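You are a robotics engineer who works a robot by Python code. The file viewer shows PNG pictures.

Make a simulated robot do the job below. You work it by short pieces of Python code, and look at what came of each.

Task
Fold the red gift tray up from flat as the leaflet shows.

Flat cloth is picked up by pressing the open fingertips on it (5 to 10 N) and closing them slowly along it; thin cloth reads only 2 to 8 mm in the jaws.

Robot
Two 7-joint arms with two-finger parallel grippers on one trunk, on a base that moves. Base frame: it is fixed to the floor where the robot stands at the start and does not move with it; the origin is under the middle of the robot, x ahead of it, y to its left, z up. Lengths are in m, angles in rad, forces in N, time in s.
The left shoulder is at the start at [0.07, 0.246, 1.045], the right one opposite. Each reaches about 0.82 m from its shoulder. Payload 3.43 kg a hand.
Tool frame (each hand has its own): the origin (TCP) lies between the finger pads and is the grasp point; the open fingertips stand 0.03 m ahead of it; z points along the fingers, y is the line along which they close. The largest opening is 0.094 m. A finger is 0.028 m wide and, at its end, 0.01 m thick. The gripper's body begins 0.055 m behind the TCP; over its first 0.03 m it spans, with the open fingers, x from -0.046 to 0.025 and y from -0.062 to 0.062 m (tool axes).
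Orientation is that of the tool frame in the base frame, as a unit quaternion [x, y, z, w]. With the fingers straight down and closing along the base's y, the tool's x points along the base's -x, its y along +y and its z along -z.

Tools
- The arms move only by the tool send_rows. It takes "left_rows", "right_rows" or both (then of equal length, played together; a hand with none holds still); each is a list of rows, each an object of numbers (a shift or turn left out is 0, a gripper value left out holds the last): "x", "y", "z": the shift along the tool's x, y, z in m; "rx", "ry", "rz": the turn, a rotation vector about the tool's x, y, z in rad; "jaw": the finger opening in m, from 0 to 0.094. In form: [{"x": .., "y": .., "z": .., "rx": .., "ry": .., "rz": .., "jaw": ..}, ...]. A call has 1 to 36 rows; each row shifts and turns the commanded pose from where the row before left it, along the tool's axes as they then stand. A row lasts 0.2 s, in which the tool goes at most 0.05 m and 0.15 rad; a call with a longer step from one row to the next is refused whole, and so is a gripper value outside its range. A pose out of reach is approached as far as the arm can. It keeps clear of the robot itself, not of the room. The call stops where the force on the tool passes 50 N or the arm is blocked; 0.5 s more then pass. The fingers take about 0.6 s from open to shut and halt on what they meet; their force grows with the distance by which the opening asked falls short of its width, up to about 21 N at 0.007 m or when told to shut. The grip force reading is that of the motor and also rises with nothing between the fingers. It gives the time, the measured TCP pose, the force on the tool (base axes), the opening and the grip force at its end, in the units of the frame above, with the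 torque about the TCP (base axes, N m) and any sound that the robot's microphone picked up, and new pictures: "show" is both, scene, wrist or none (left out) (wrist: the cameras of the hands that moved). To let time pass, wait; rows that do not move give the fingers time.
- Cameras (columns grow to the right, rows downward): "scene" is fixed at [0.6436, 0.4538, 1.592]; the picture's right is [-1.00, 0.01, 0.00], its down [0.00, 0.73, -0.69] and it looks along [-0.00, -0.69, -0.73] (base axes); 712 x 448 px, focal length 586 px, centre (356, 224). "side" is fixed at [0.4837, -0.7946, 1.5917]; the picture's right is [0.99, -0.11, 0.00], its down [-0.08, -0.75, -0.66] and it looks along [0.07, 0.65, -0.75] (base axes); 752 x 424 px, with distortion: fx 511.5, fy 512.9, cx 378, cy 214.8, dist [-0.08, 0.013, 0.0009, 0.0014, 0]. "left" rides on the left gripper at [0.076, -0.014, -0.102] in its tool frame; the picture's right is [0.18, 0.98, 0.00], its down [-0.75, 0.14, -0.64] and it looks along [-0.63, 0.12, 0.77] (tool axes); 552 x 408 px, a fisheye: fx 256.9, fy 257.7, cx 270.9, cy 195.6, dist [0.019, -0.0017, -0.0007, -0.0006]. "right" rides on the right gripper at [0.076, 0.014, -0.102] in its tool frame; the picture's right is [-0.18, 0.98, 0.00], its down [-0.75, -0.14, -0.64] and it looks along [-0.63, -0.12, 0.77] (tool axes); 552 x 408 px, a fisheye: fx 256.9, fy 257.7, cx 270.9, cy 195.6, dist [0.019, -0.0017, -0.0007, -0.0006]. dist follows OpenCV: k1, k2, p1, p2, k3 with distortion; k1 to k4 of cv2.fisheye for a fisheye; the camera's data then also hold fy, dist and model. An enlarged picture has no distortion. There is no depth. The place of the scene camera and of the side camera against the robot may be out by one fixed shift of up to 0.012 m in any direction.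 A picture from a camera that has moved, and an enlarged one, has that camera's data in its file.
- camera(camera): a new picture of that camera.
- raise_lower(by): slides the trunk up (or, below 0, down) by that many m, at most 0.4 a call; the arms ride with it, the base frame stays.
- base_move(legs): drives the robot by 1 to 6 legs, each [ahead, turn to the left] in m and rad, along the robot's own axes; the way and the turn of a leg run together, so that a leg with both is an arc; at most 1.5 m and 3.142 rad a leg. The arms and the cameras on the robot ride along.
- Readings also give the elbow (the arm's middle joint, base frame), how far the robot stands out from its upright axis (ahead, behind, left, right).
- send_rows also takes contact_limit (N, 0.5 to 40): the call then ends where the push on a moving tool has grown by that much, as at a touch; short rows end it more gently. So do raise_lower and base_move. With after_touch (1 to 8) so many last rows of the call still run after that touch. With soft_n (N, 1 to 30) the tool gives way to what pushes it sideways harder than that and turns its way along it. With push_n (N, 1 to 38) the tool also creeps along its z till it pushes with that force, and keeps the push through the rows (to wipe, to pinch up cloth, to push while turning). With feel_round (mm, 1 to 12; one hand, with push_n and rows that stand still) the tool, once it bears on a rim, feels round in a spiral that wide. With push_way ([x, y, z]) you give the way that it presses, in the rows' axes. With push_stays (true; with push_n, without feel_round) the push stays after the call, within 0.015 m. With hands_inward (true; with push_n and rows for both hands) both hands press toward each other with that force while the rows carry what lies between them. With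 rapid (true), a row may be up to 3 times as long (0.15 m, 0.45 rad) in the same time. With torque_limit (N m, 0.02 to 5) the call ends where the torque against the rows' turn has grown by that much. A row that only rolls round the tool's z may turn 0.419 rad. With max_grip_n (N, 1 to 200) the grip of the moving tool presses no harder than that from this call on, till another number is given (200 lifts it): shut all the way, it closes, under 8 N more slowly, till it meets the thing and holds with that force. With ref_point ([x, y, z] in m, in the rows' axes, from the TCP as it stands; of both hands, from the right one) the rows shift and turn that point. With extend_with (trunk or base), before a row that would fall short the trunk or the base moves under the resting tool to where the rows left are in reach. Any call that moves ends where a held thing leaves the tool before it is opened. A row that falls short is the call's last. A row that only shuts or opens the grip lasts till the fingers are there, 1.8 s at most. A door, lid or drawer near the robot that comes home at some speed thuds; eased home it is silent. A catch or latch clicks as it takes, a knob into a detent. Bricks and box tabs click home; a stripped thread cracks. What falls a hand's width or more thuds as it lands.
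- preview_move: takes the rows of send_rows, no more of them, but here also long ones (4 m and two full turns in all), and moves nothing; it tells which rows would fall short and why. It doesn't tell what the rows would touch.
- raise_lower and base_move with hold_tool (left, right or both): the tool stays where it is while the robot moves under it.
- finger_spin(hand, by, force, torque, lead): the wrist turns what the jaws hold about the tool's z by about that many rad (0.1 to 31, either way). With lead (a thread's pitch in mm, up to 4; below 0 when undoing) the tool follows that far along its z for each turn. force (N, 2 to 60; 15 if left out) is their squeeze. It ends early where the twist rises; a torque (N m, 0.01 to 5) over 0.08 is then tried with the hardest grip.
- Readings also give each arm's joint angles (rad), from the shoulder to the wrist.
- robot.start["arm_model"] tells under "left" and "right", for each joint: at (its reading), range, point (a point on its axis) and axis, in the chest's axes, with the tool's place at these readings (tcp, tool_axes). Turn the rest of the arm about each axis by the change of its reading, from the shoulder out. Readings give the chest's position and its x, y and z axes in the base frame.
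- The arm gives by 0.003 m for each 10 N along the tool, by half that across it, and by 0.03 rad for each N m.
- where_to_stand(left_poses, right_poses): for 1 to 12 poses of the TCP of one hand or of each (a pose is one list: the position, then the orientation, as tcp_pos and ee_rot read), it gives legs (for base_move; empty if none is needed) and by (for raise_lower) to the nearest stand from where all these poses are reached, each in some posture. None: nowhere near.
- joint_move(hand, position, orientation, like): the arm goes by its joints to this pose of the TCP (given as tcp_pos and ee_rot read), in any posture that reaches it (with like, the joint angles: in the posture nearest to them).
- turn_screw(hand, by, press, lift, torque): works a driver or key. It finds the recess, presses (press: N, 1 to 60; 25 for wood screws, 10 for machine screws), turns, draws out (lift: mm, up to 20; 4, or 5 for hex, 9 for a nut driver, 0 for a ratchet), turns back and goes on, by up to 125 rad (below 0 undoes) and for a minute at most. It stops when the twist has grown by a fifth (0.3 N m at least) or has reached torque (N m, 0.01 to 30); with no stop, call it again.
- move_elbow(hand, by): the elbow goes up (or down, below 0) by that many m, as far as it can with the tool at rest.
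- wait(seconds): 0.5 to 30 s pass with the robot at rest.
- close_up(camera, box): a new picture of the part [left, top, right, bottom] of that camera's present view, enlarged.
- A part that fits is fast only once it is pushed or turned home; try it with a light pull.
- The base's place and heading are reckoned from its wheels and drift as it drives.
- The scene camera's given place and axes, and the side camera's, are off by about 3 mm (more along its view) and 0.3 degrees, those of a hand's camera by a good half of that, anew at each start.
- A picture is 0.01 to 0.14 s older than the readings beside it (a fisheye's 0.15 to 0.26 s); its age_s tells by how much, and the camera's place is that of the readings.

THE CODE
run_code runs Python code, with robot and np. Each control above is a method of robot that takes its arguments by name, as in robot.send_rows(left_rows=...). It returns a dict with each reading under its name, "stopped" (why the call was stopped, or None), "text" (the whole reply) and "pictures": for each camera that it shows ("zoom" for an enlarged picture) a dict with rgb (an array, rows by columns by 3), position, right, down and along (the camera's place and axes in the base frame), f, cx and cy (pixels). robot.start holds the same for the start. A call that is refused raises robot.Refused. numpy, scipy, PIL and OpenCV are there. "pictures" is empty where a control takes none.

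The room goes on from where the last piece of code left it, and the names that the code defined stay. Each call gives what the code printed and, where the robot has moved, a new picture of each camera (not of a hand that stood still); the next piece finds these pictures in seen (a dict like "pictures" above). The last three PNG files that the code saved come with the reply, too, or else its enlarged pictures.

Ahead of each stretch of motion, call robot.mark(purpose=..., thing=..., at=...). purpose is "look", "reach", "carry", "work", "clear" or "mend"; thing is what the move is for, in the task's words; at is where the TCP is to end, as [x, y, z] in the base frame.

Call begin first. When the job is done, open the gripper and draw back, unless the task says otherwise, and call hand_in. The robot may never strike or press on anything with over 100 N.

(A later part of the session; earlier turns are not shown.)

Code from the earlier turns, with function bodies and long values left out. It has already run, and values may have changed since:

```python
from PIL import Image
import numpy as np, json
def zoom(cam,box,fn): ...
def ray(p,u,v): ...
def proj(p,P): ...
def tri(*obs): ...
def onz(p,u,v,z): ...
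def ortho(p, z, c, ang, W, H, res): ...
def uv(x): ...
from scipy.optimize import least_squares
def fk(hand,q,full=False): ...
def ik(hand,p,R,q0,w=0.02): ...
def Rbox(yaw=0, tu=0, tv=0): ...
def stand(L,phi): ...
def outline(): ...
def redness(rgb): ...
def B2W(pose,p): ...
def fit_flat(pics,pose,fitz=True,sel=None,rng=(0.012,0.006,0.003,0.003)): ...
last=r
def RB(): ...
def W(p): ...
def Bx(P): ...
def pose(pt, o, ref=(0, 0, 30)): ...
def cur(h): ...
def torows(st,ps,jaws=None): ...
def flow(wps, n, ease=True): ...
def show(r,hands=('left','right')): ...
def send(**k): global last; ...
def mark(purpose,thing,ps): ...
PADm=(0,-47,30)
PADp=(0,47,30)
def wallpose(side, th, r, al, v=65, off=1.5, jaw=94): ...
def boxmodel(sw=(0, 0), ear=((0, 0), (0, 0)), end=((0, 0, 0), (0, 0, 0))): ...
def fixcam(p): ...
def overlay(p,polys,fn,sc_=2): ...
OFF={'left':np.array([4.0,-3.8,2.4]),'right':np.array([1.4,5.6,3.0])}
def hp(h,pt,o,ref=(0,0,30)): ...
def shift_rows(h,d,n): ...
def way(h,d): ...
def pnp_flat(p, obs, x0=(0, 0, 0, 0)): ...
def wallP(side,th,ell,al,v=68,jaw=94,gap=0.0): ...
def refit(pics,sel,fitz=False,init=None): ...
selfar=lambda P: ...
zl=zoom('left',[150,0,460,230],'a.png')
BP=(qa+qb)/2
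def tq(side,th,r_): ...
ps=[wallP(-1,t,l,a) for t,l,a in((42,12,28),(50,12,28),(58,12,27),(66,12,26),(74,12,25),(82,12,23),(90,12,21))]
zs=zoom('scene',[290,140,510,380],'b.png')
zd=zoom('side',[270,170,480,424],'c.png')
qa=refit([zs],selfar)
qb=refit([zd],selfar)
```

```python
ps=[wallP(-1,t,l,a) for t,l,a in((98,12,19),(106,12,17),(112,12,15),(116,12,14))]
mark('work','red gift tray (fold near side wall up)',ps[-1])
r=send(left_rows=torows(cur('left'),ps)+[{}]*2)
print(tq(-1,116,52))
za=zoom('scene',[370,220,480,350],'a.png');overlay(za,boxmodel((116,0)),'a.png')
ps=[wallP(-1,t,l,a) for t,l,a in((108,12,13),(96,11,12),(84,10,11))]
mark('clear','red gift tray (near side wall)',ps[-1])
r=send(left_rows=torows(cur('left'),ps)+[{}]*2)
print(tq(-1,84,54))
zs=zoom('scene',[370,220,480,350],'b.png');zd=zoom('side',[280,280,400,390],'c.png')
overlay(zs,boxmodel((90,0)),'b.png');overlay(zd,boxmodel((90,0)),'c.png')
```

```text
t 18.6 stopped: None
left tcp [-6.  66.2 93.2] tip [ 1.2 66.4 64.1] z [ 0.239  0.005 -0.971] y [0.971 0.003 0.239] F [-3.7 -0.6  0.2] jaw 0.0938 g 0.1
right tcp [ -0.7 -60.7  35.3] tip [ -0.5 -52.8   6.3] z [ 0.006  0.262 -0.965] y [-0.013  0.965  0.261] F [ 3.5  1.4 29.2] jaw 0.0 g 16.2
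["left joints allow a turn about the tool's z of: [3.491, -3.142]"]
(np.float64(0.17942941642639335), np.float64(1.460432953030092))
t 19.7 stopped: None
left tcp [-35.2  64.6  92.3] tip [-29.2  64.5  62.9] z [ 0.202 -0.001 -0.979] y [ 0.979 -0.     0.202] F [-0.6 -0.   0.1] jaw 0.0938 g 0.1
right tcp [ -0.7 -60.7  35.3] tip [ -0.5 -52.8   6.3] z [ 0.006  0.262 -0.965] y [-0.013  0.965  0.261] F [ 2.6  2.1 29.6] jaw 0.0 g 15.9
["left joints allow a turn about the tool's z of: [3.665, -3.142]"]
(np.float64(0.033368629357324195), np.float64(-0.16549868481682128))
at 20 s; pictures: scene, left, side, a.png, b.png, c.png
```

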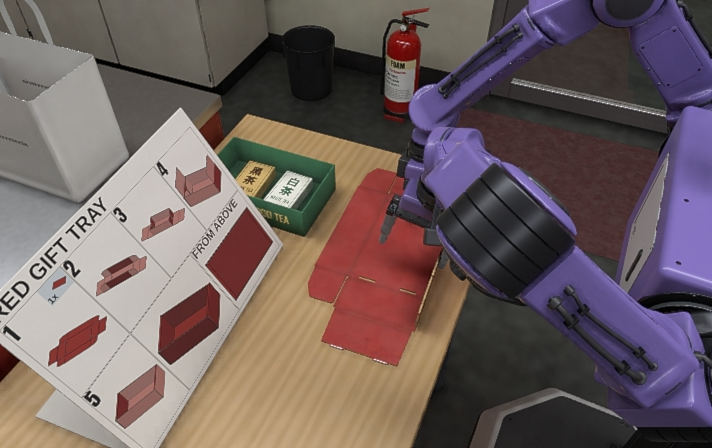

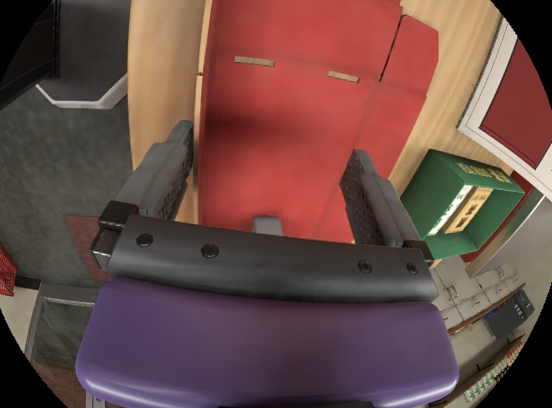

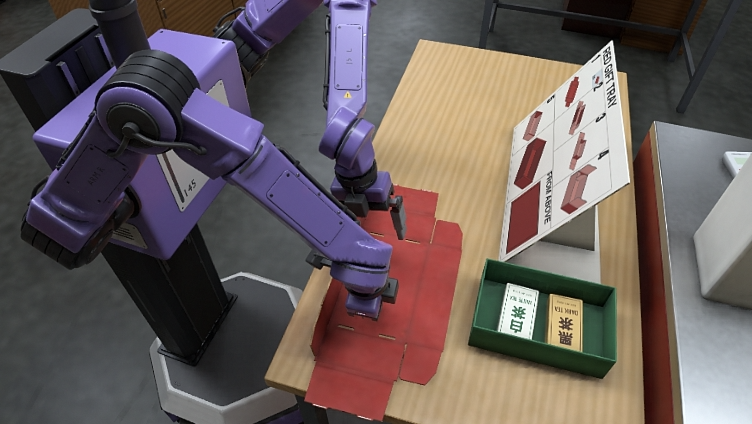

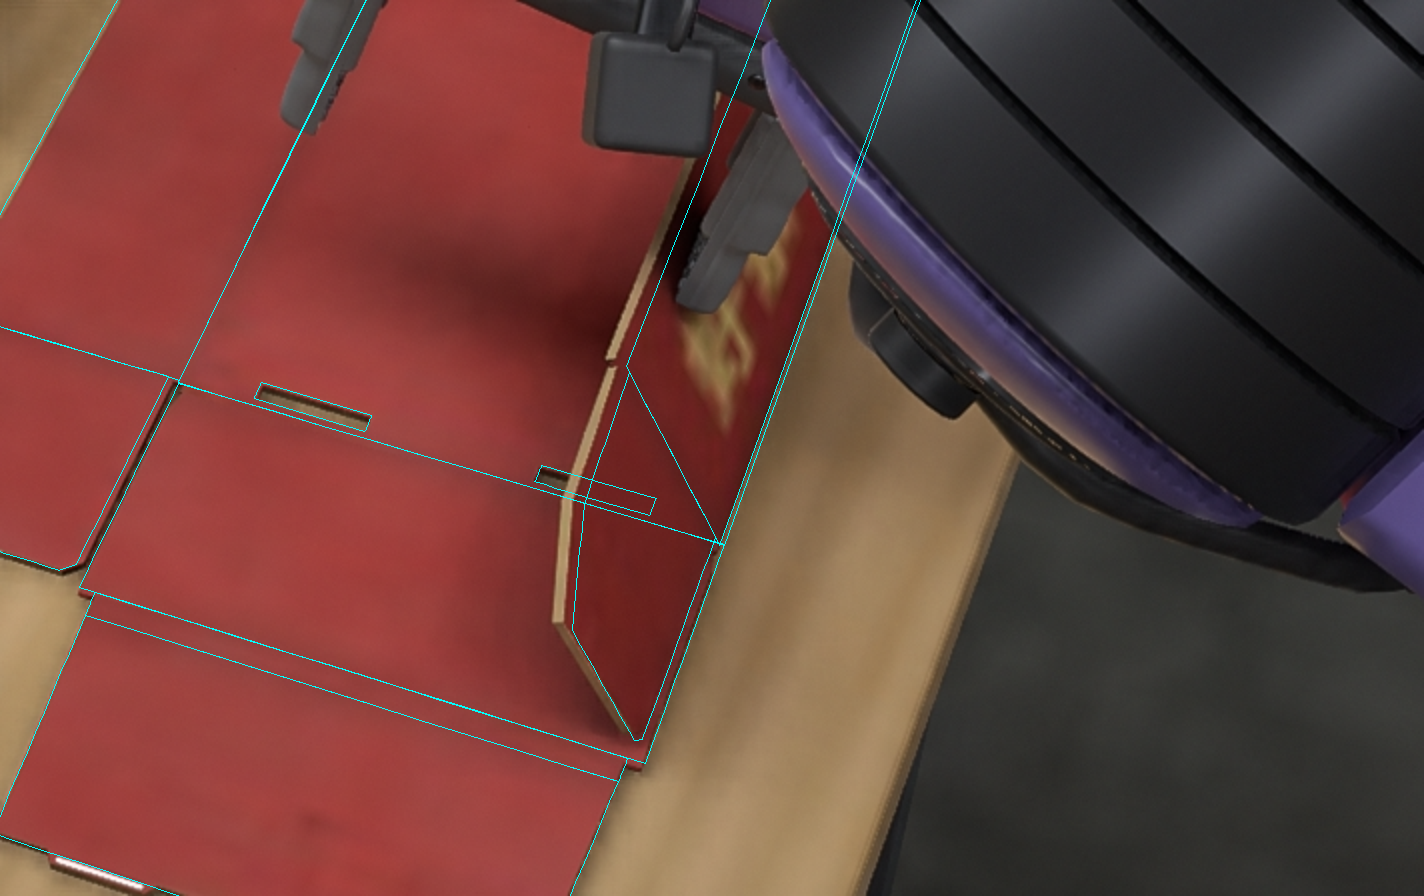

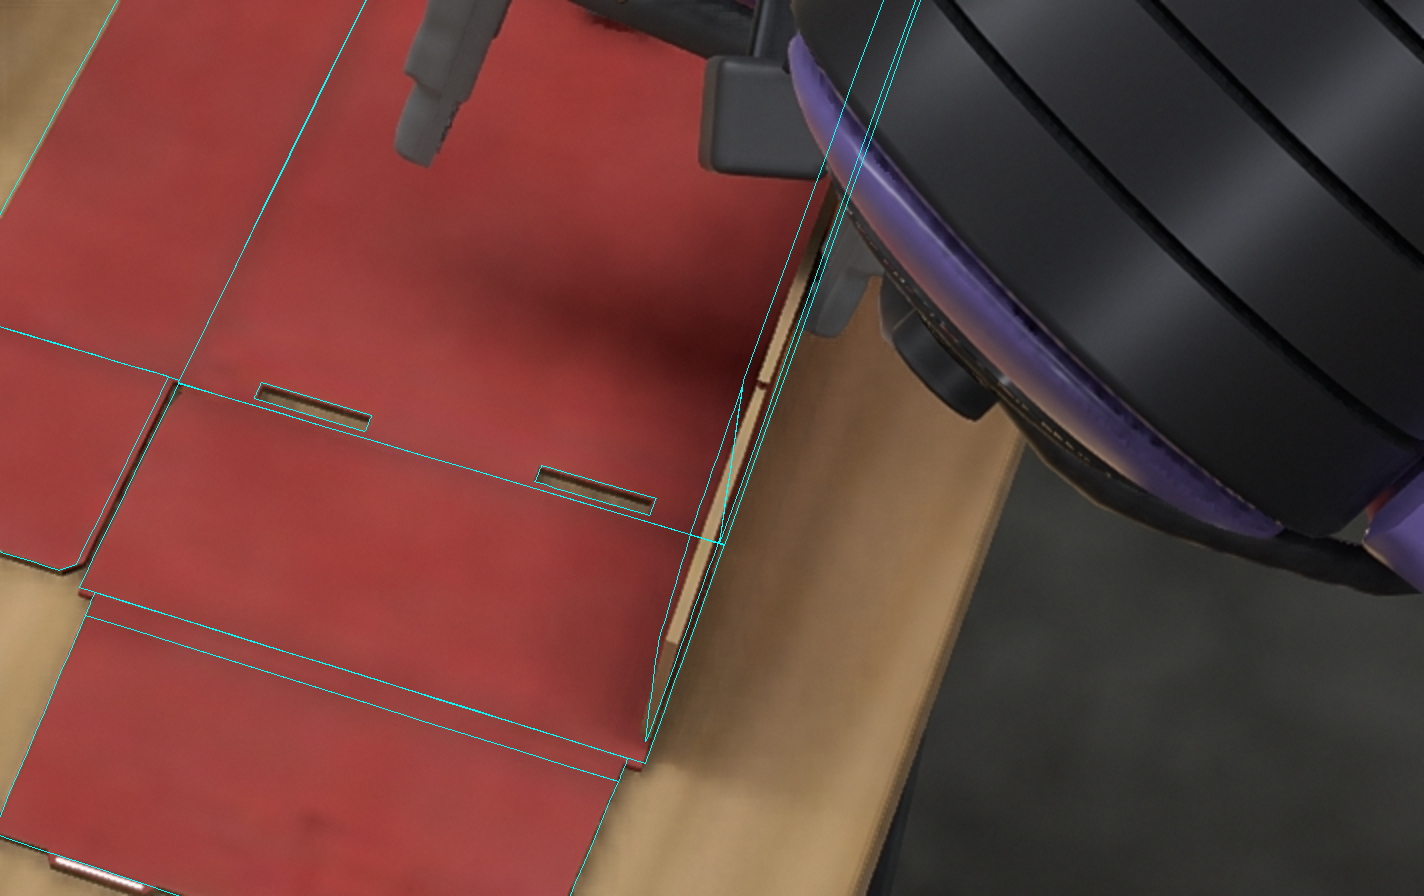

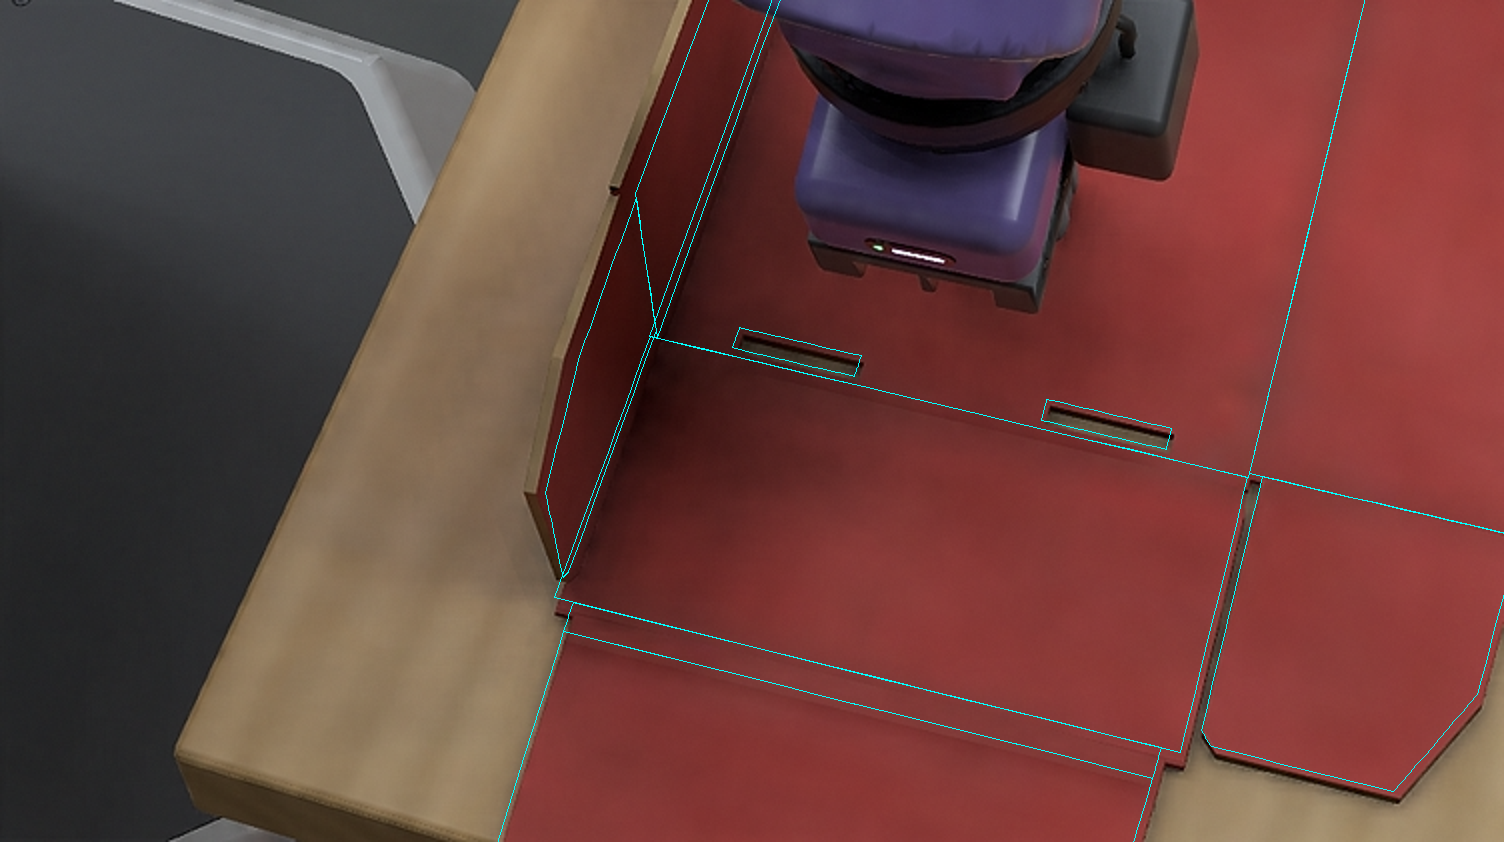

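```python
zl=zoom('left',[150,60,270,230],'a.png')
def fitang(obs,f,x0):
    # obs: (pic,key,idx,pixel at scale 2)
    def g(x):
        M=f(x);return np.concatenate([(proj(fixcam(p),W(M[k][i]))[0]+0.5)*2-0.5-np.array(px) for p,k,i,px in obs])
    s=least_squares(g,x0);return s.x.round(1),s.fun.round(0)
print(fitang([(za,'sw0',2,(606,357)),(za,'ear01',3,(553,621))],lambda x:boxmodel((x[0],0)),[100]))
print(fitang([(zs,'sw0',2,(757,381)),(zs,'ear01',3,(666,641))],lambda x:boxmodel((x[0],0)),[100]))
print(fitang([(zd,'sw0',1,(621,186)),(zd,'ear00',3,(537,493))],lambda x:boxmodel((x[0],0)),[100]))
```

```text
(array([121.1]), array([-1., 11.,  4., 10.]))
(array([87.5]), array([-2.,  3.,  1.,  4.]))
(array([87.1]), array([ 1.,  4., -2., -2.]))
at 20 s; pictures: a.png
```

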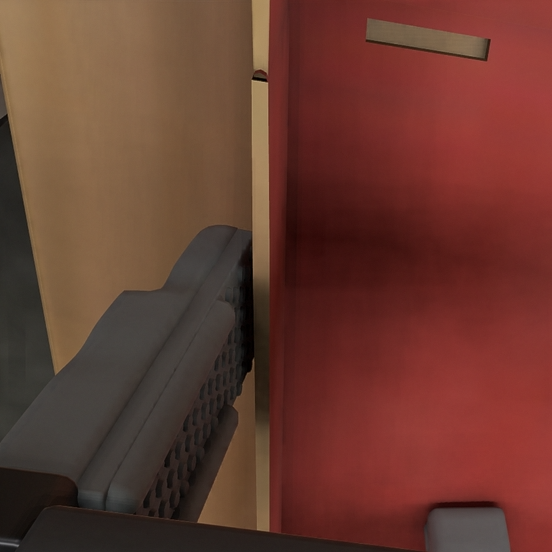

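```python
r=robot.wait(seconds=1.5);last=r;show(r);print(r['left_moment'])
```

```text
t 21.2 stopped: None
left tcp [-35.4  64.6  92.3] tip [-29.3  64.6  62.9] z [ 0.202 -0.001 -0.979] y [ 0.979 -0.     0.202] F [-2.1 -0.6  0.8] jaw 0.0938 g 0.1
right tcp [ -0.7 -60.7  35.3] tip [ -0.5 -52.8   6.3] z [ 0.006  0.262 -0.965] y [-0.013  0.965  0.261] F [ 2.6  2.3 30.1] jaw 0.0 g 16.1
[0.01, 0.08, 0.0]
at 21 s; pictures: scene, side
```

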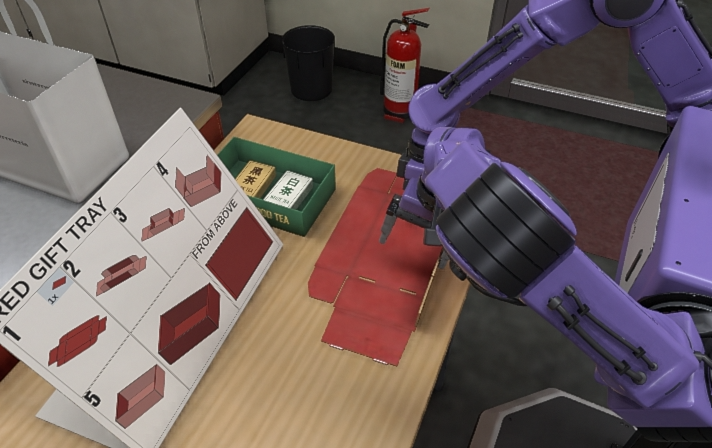

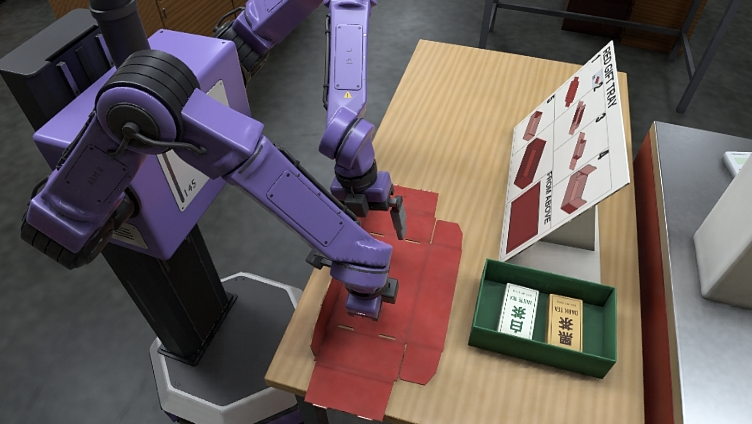

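```python
def nearang():
    z=zoom('scene',[370,220,480,350],'b.png');return z
z0=nearang();overlay(z0,boxmodel((87,0)),'a.png')
ps=[wallP(-1,t,l,a) for t,l,a in((77,11,16),(70,12,21),(63,12,26))]
mark('clear','red gift tray (near side wall)',ps[-1])
r=send(left_rows=torows(cur('left'),ps)+[{}]*6)
z1=nearang();overlay(z1,boxmodel((66,0)),'b.png')
zl=zoom('left',[150,60,270,230],'c.png')
```

```text
t 23.7 stopped: None
left tcp [-64.7  64.6  97.2] tip [-51.7  64.5  70.1] z [ 0.432 -0.001 -0.902] y [0.902 0.003 0.432] F [-0.3  1.6  1.1] jaw 0.0938 g 0.0
right tcp [ -0.7 -60.7  35.3] tip [ -0.5 -52.8   6.3] z [ 0.006  0.262 -0.965] y [-0.013  0.965  0.261] F [ 1.8  2.7 30.1] jaw 0.0 g 16.3
["left joints allow a turn about the tool's z of: [3.84, -2.967]"]
at 24 s; pictures: scene, left, side, a.png, b.png, c.png
```

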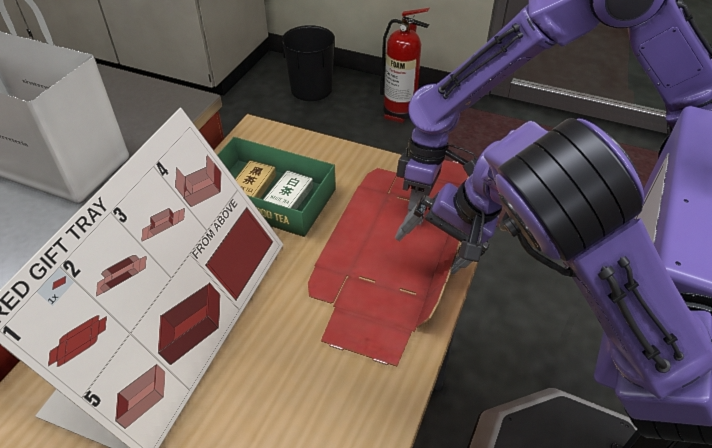

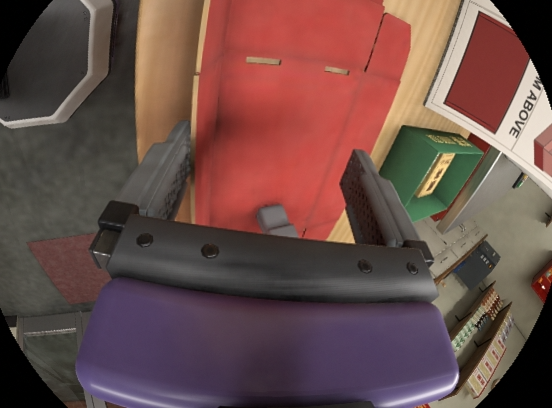

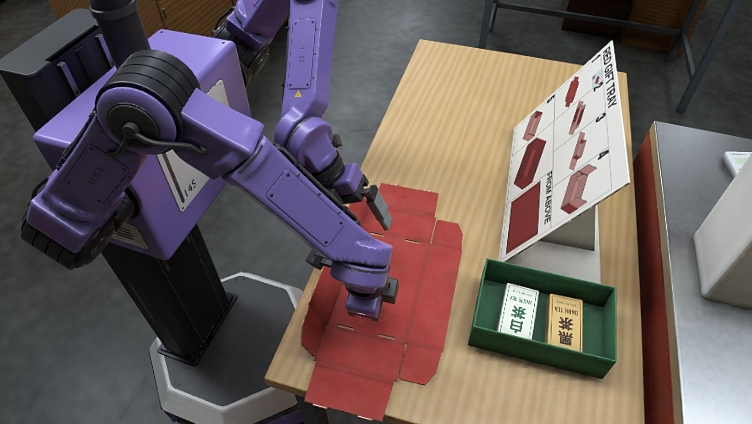

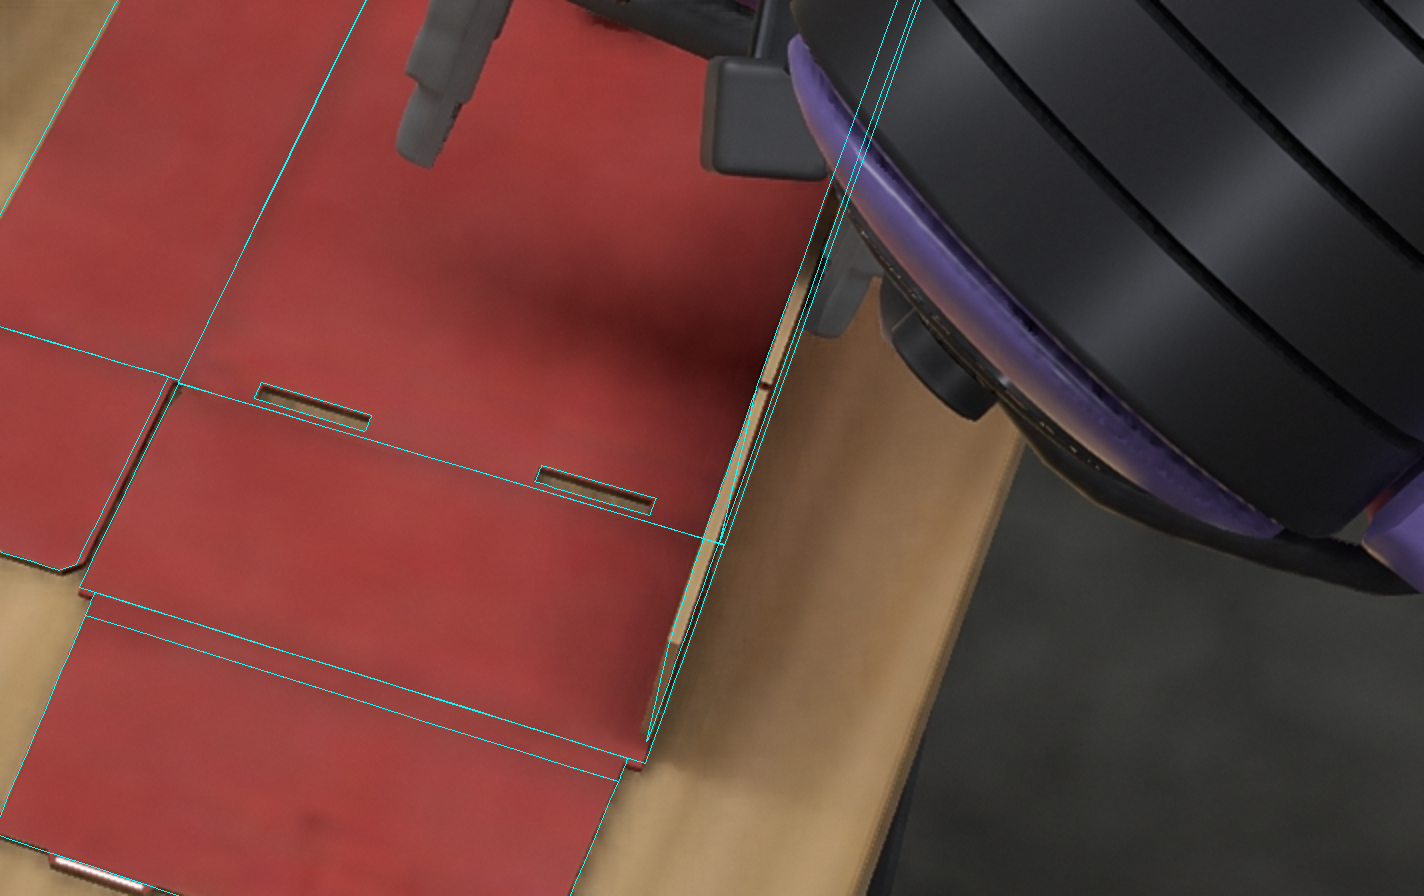

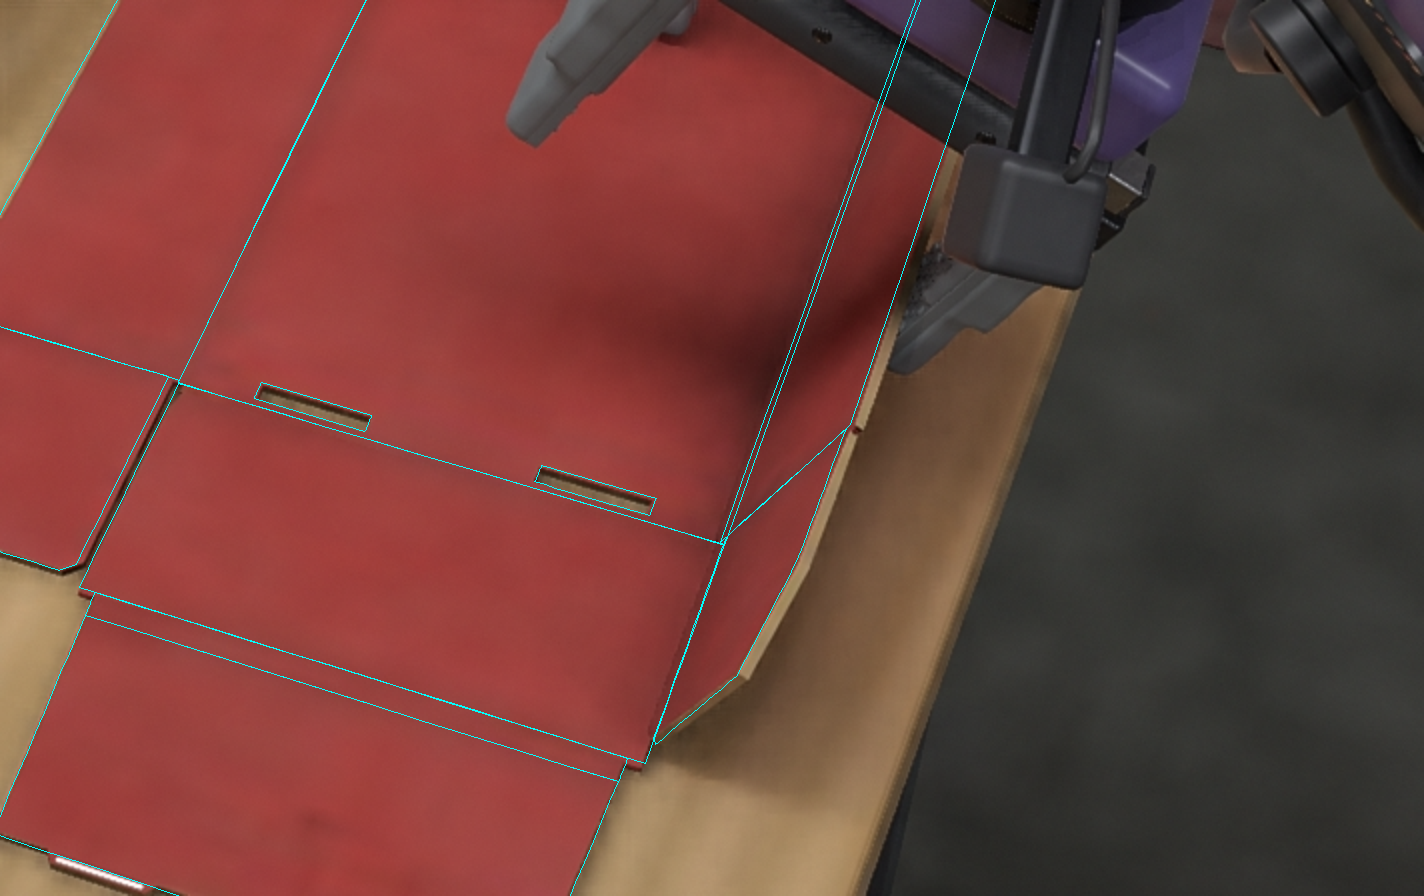

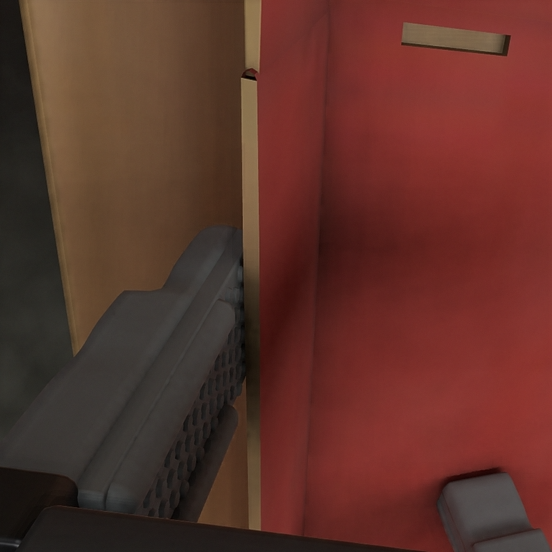

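```python
ps=[wallP(-1,t,l,a) for t,l,a in((55,12,28),(46,12,28),(38,12,28))]
mark('clear','red gift tray (near side wall)',ps[-1])
r=send(left_rows=torows(cur('left'),ps)+[{}]*5)
z1=nearang();overlay(z1,boxmodel((50,0)),'b.png')
zl=zoom('left',[150,60,270,230],'c.png')
```

```text
t 25.4 stopped: None
left tcp [-87.4  63.7  79.3] tip [-73.2  63.8  52.8] z [ 0.471  0.003 -0.882] y [ 0.882 -0.     0.471] F [-0.9  0.6 -0.7] jaw 0.0938 g 0.0
right tcp [ -0.7 -60.7  35.3] tip [ -0.5 -52.8   6.3] z [ 0.006  0.262 -0.965] y [-0.015  0.965  0.262] F [ 3.5  2.7 30.1] jaw 0.0 g 16.4
["left joints allow a turn about the tool's z of: [3.84, -2.618]"]
at 25 s; pictures: scene, left, side, b.png, c.png
```

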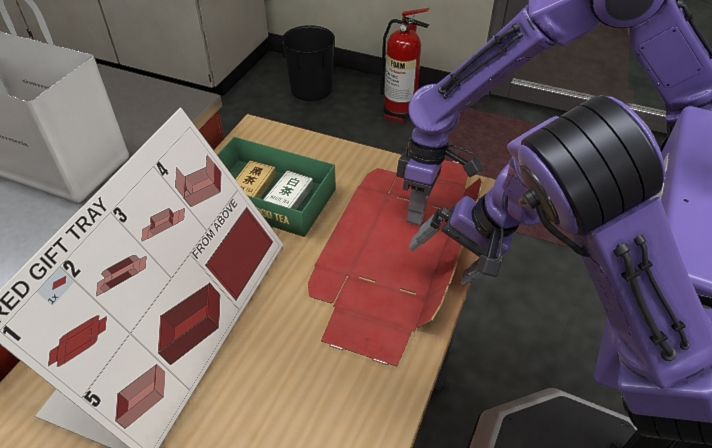

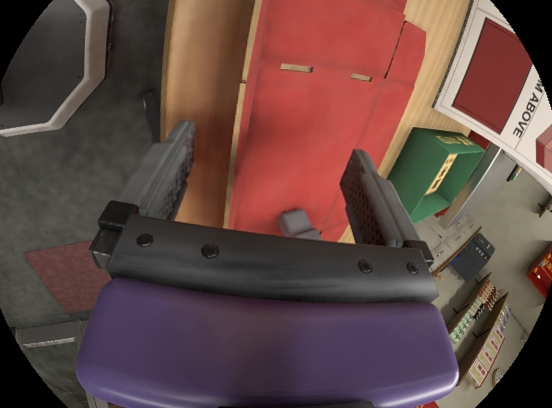

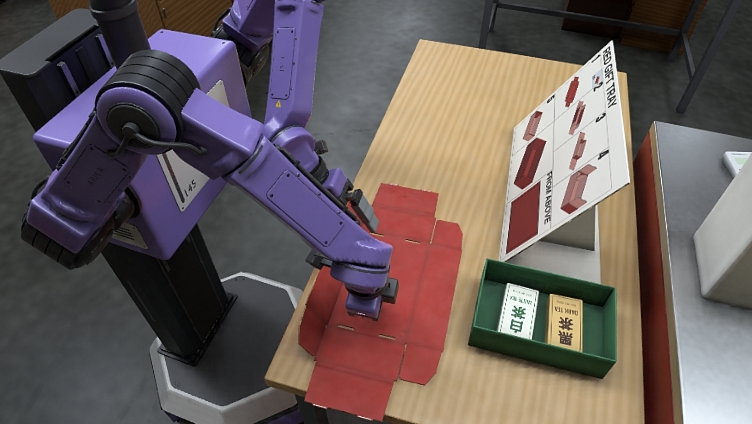

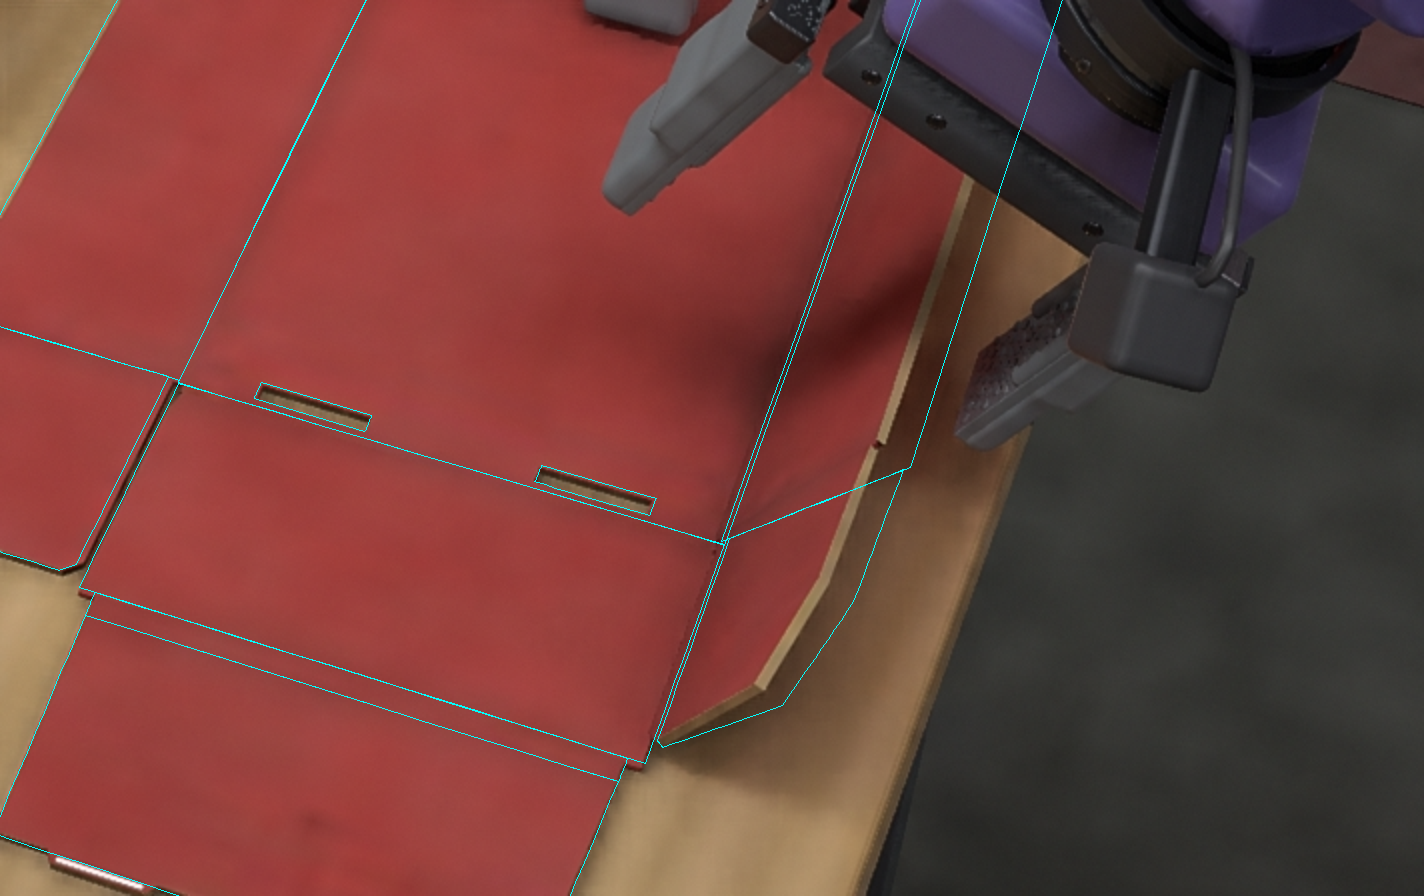

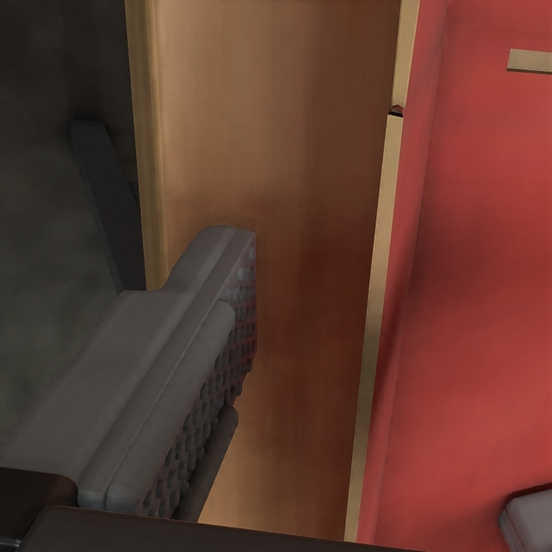

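```python
print(fitang([(z1,'sw0',2,(874,441)),(z1,'ear01',3,(756,684))],lambda x:boxmodel((x[0],0)),[60]))
OFF['left']=np.array([-0.5,-3.0,6.0])
ps=[wallP(-1,t,l,a) for t,l,a in((48,12,28),(62,12,26),(78,12,23),(94,12,20),(110,12,17),(124,12,14),(135,12,12),(142,12,11),(145,12,10))]
mark('work','red gift tray (crease near side wall)',ps[-1])
r=send(left_rows=torows(cur('left'),ps)+[{}]*2)
za=zoom('scene',[370,220,480,350],'a.png');overlay(za,boxmodel((145,0)),'a.png')
ps=[wallP(-1,t,l,a) for t,l,a in((137,12,10),(122,12,10),(104,11,10),(86,8,10),(72,5,10),(64,2,10))]
mark('clear','red gift tray (near side wall)',ps[-1])
r=send(left_rows=torows(cur('left'),ps)+[{}]*3)
z1=nearang();overlay(z1,boxmodel((80,0)),'b.png')
```

```text
(array([60.]), array([ 0., -1., -1.,  2.]))
t 27.7 stopped: None
left tcp [ 7.8 65.3 75.8] tip [12.7 65.2 46.2] z [ 0.162 -0.003 -0.987] y [ 0.987 -0.002  0.162] F [-6.6 -0.1  6. ] jaw 0.0938 g 0.1
right tcp [ -0.8 -60.7  35.3] tip [ -0.4 -52.8   6.4] z [ 0.012  0.263 -0.965] y [-0.016  0.965  0.263] F [ 4.3  1.6 28.7] jaw 0.0 g 16.1
["left joints allow a turn about the tool's z of: [3.491, -2.967]"]
t 29.8 stopped: None
left tcp [-57.8  64.5  91.9] tip [-52.1  64.5  62.4] z [ 0.189  0.001 -0.982] y [ 0.982 -0.     0.189] F [ 0.2 -0.3  0.3] jaw 0.0938 g 0.1
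right tcp [ -0.7 -60.7  35.3] tip [ -0.5 -52.8   6.4] z [ 0.006  0.264 -0.965] y [-0.015  0.965  0.263] F [ 2.   1.7 30.5] jaw 0.0 g 16.1
["left joints allow a turn about the tool's z of: [4.189, -3.142]"]
at 30 s; pictures: scene, left, side, a.png, b.png
```

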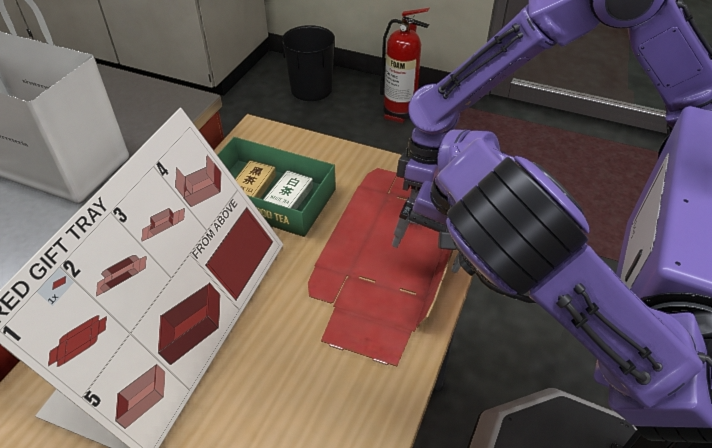

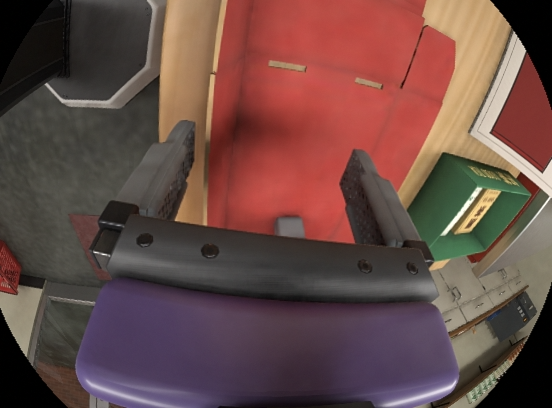

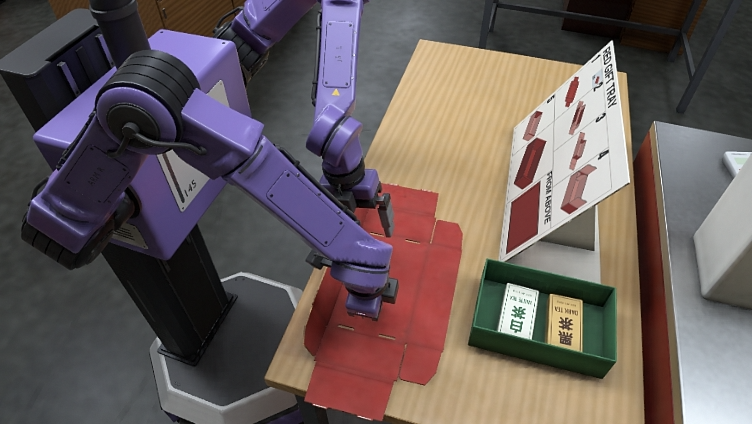

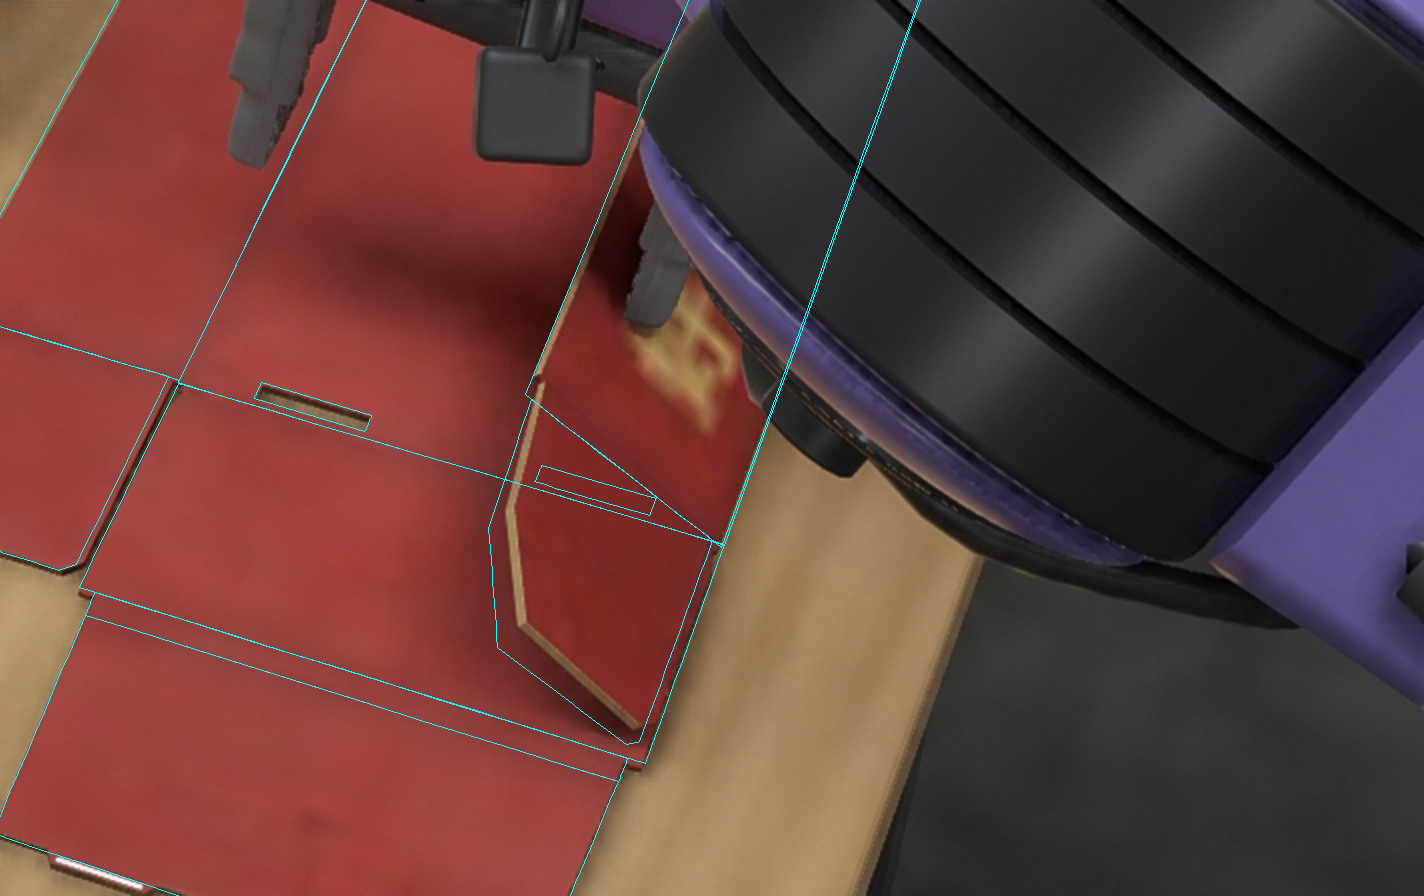

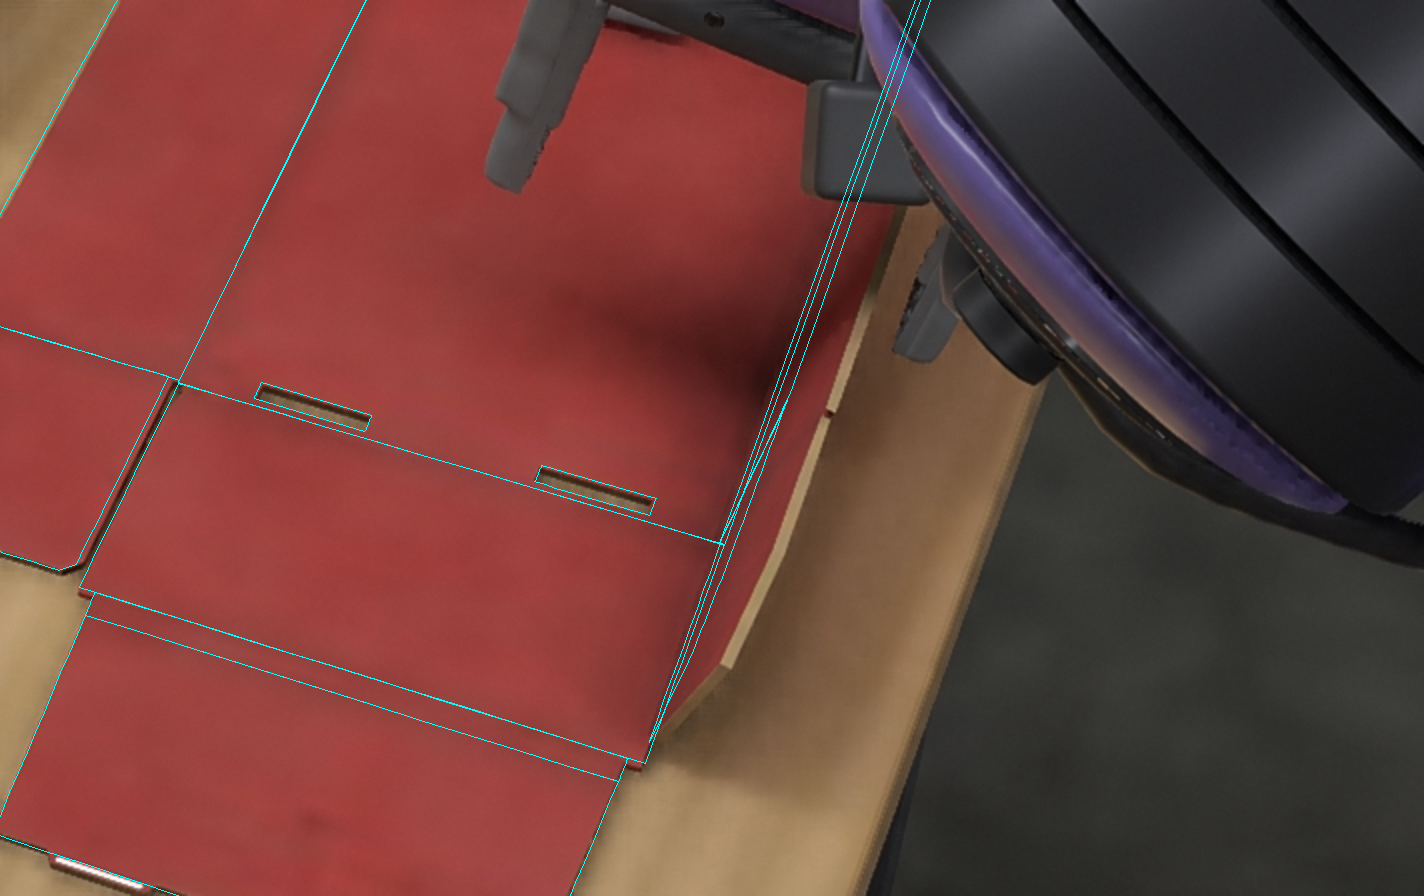

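```python
print(fitang([(za,'sw0',2,(535,375)),(za,'ear01',2,(506,512)),(za,'ear01',3,(516,624)),(za,'ear01',4,(634,729))],lambda x:boxmodel((x[0],0),((0,x[1]),(0,0))),[140,0]))
print(fitang([(z1,'sw0',2,(825,411)),(z1,'ear01',3,(720,664))],lambda x:boxmodel((x[0],0)),[60]))
Image.fromarray(za['rgb'][130:420,200:420]).resize((880,1160),Image.BICUBIC).save('a.png')
zz=zoom('left',[250,170,340,260],'b.png')
zz=zoom('right',[150,0,450,250],'c.png')
```

```text
(array([139.9,  -3.7]), array([ 4., 12.,  3.,  7.,  4., 13.,  6., 11.]))
(array([71.9]), array([ 0.,  0., -1.,  1.]))
at 30 s; pictures: a.png, b.png, c.png
```

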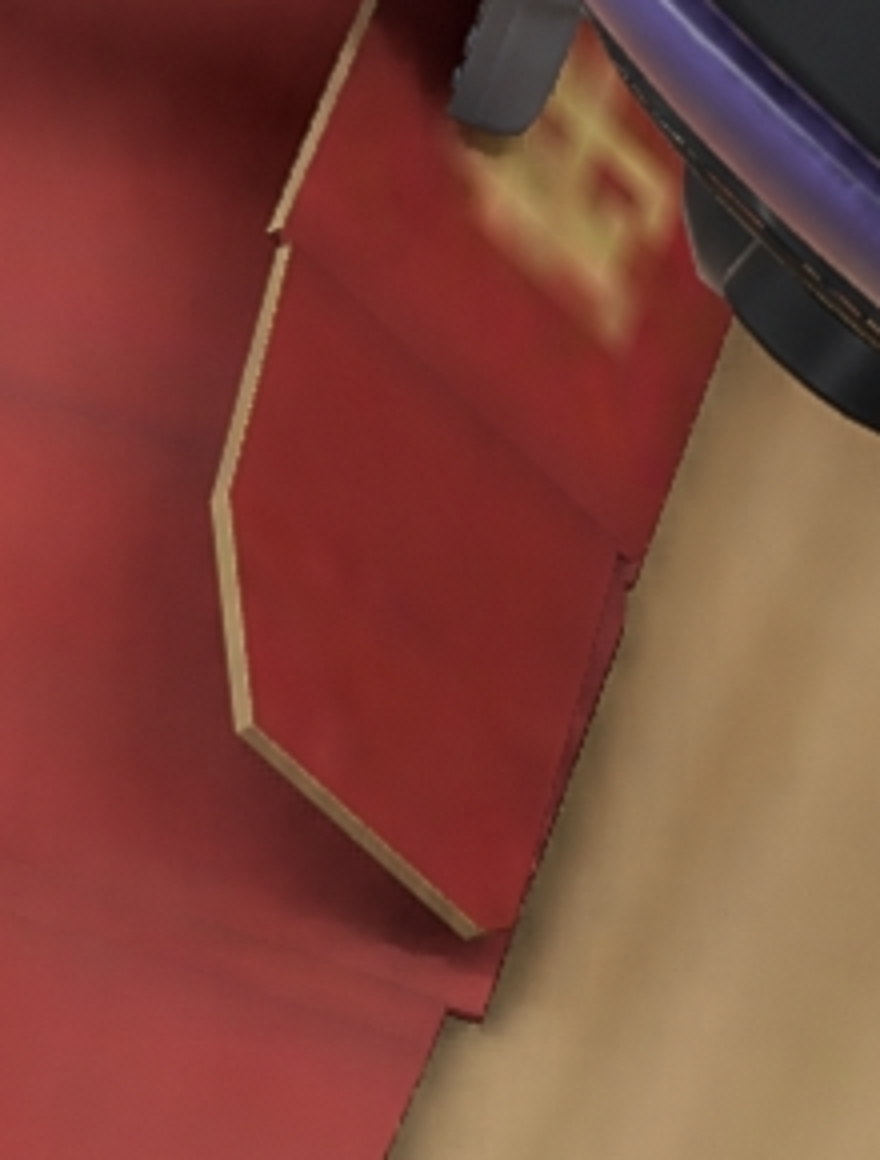

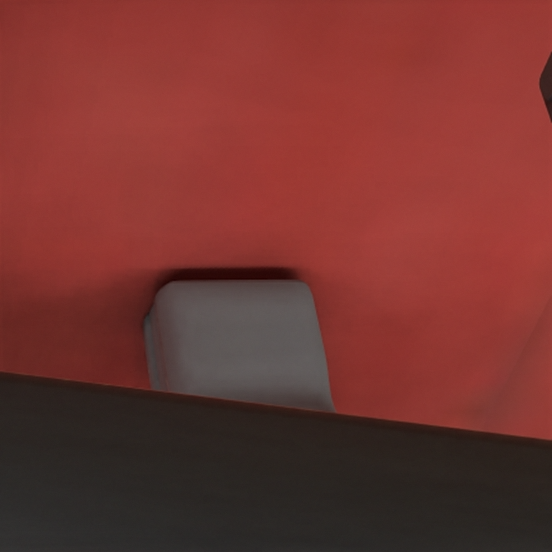

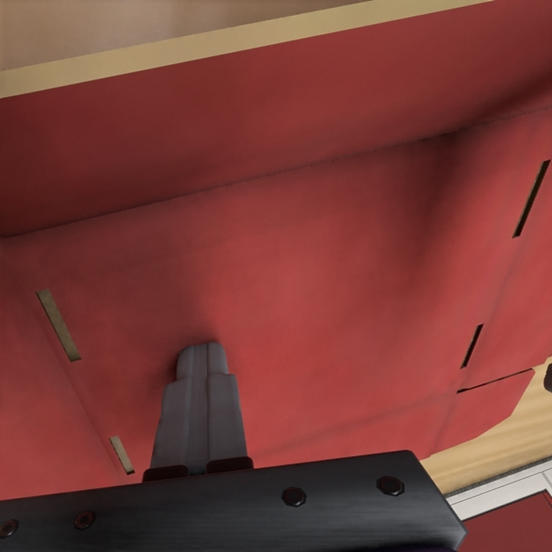

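```python
OFF['left']=np.array([1.0,-3.0,5.5])
VF=42
ps=flow([cur('left'),hp('left',(-92,66,72),(-90,-8,0),PADm),hp('left',(-50,60,76),(-90,-4,0),PADm),hp('left',(135,46,42),(-90,2,0),PADp),hp('left',(142,VF,8),(-90,3,0),PADp)],11)
fut=[wallP(1,30,4,15,VF,80),wallP(1,70,12,20,VF+4,60),wallP(1,100,12,18,VF+8,50),wallP(1,137,12,12,VF+12,45)]
print(robot.preview_move(left_rows=torows(cur('left'),ps+fut))['text'])
```

```text
every row is in reach
at 30 s; pictures: scene, side
```

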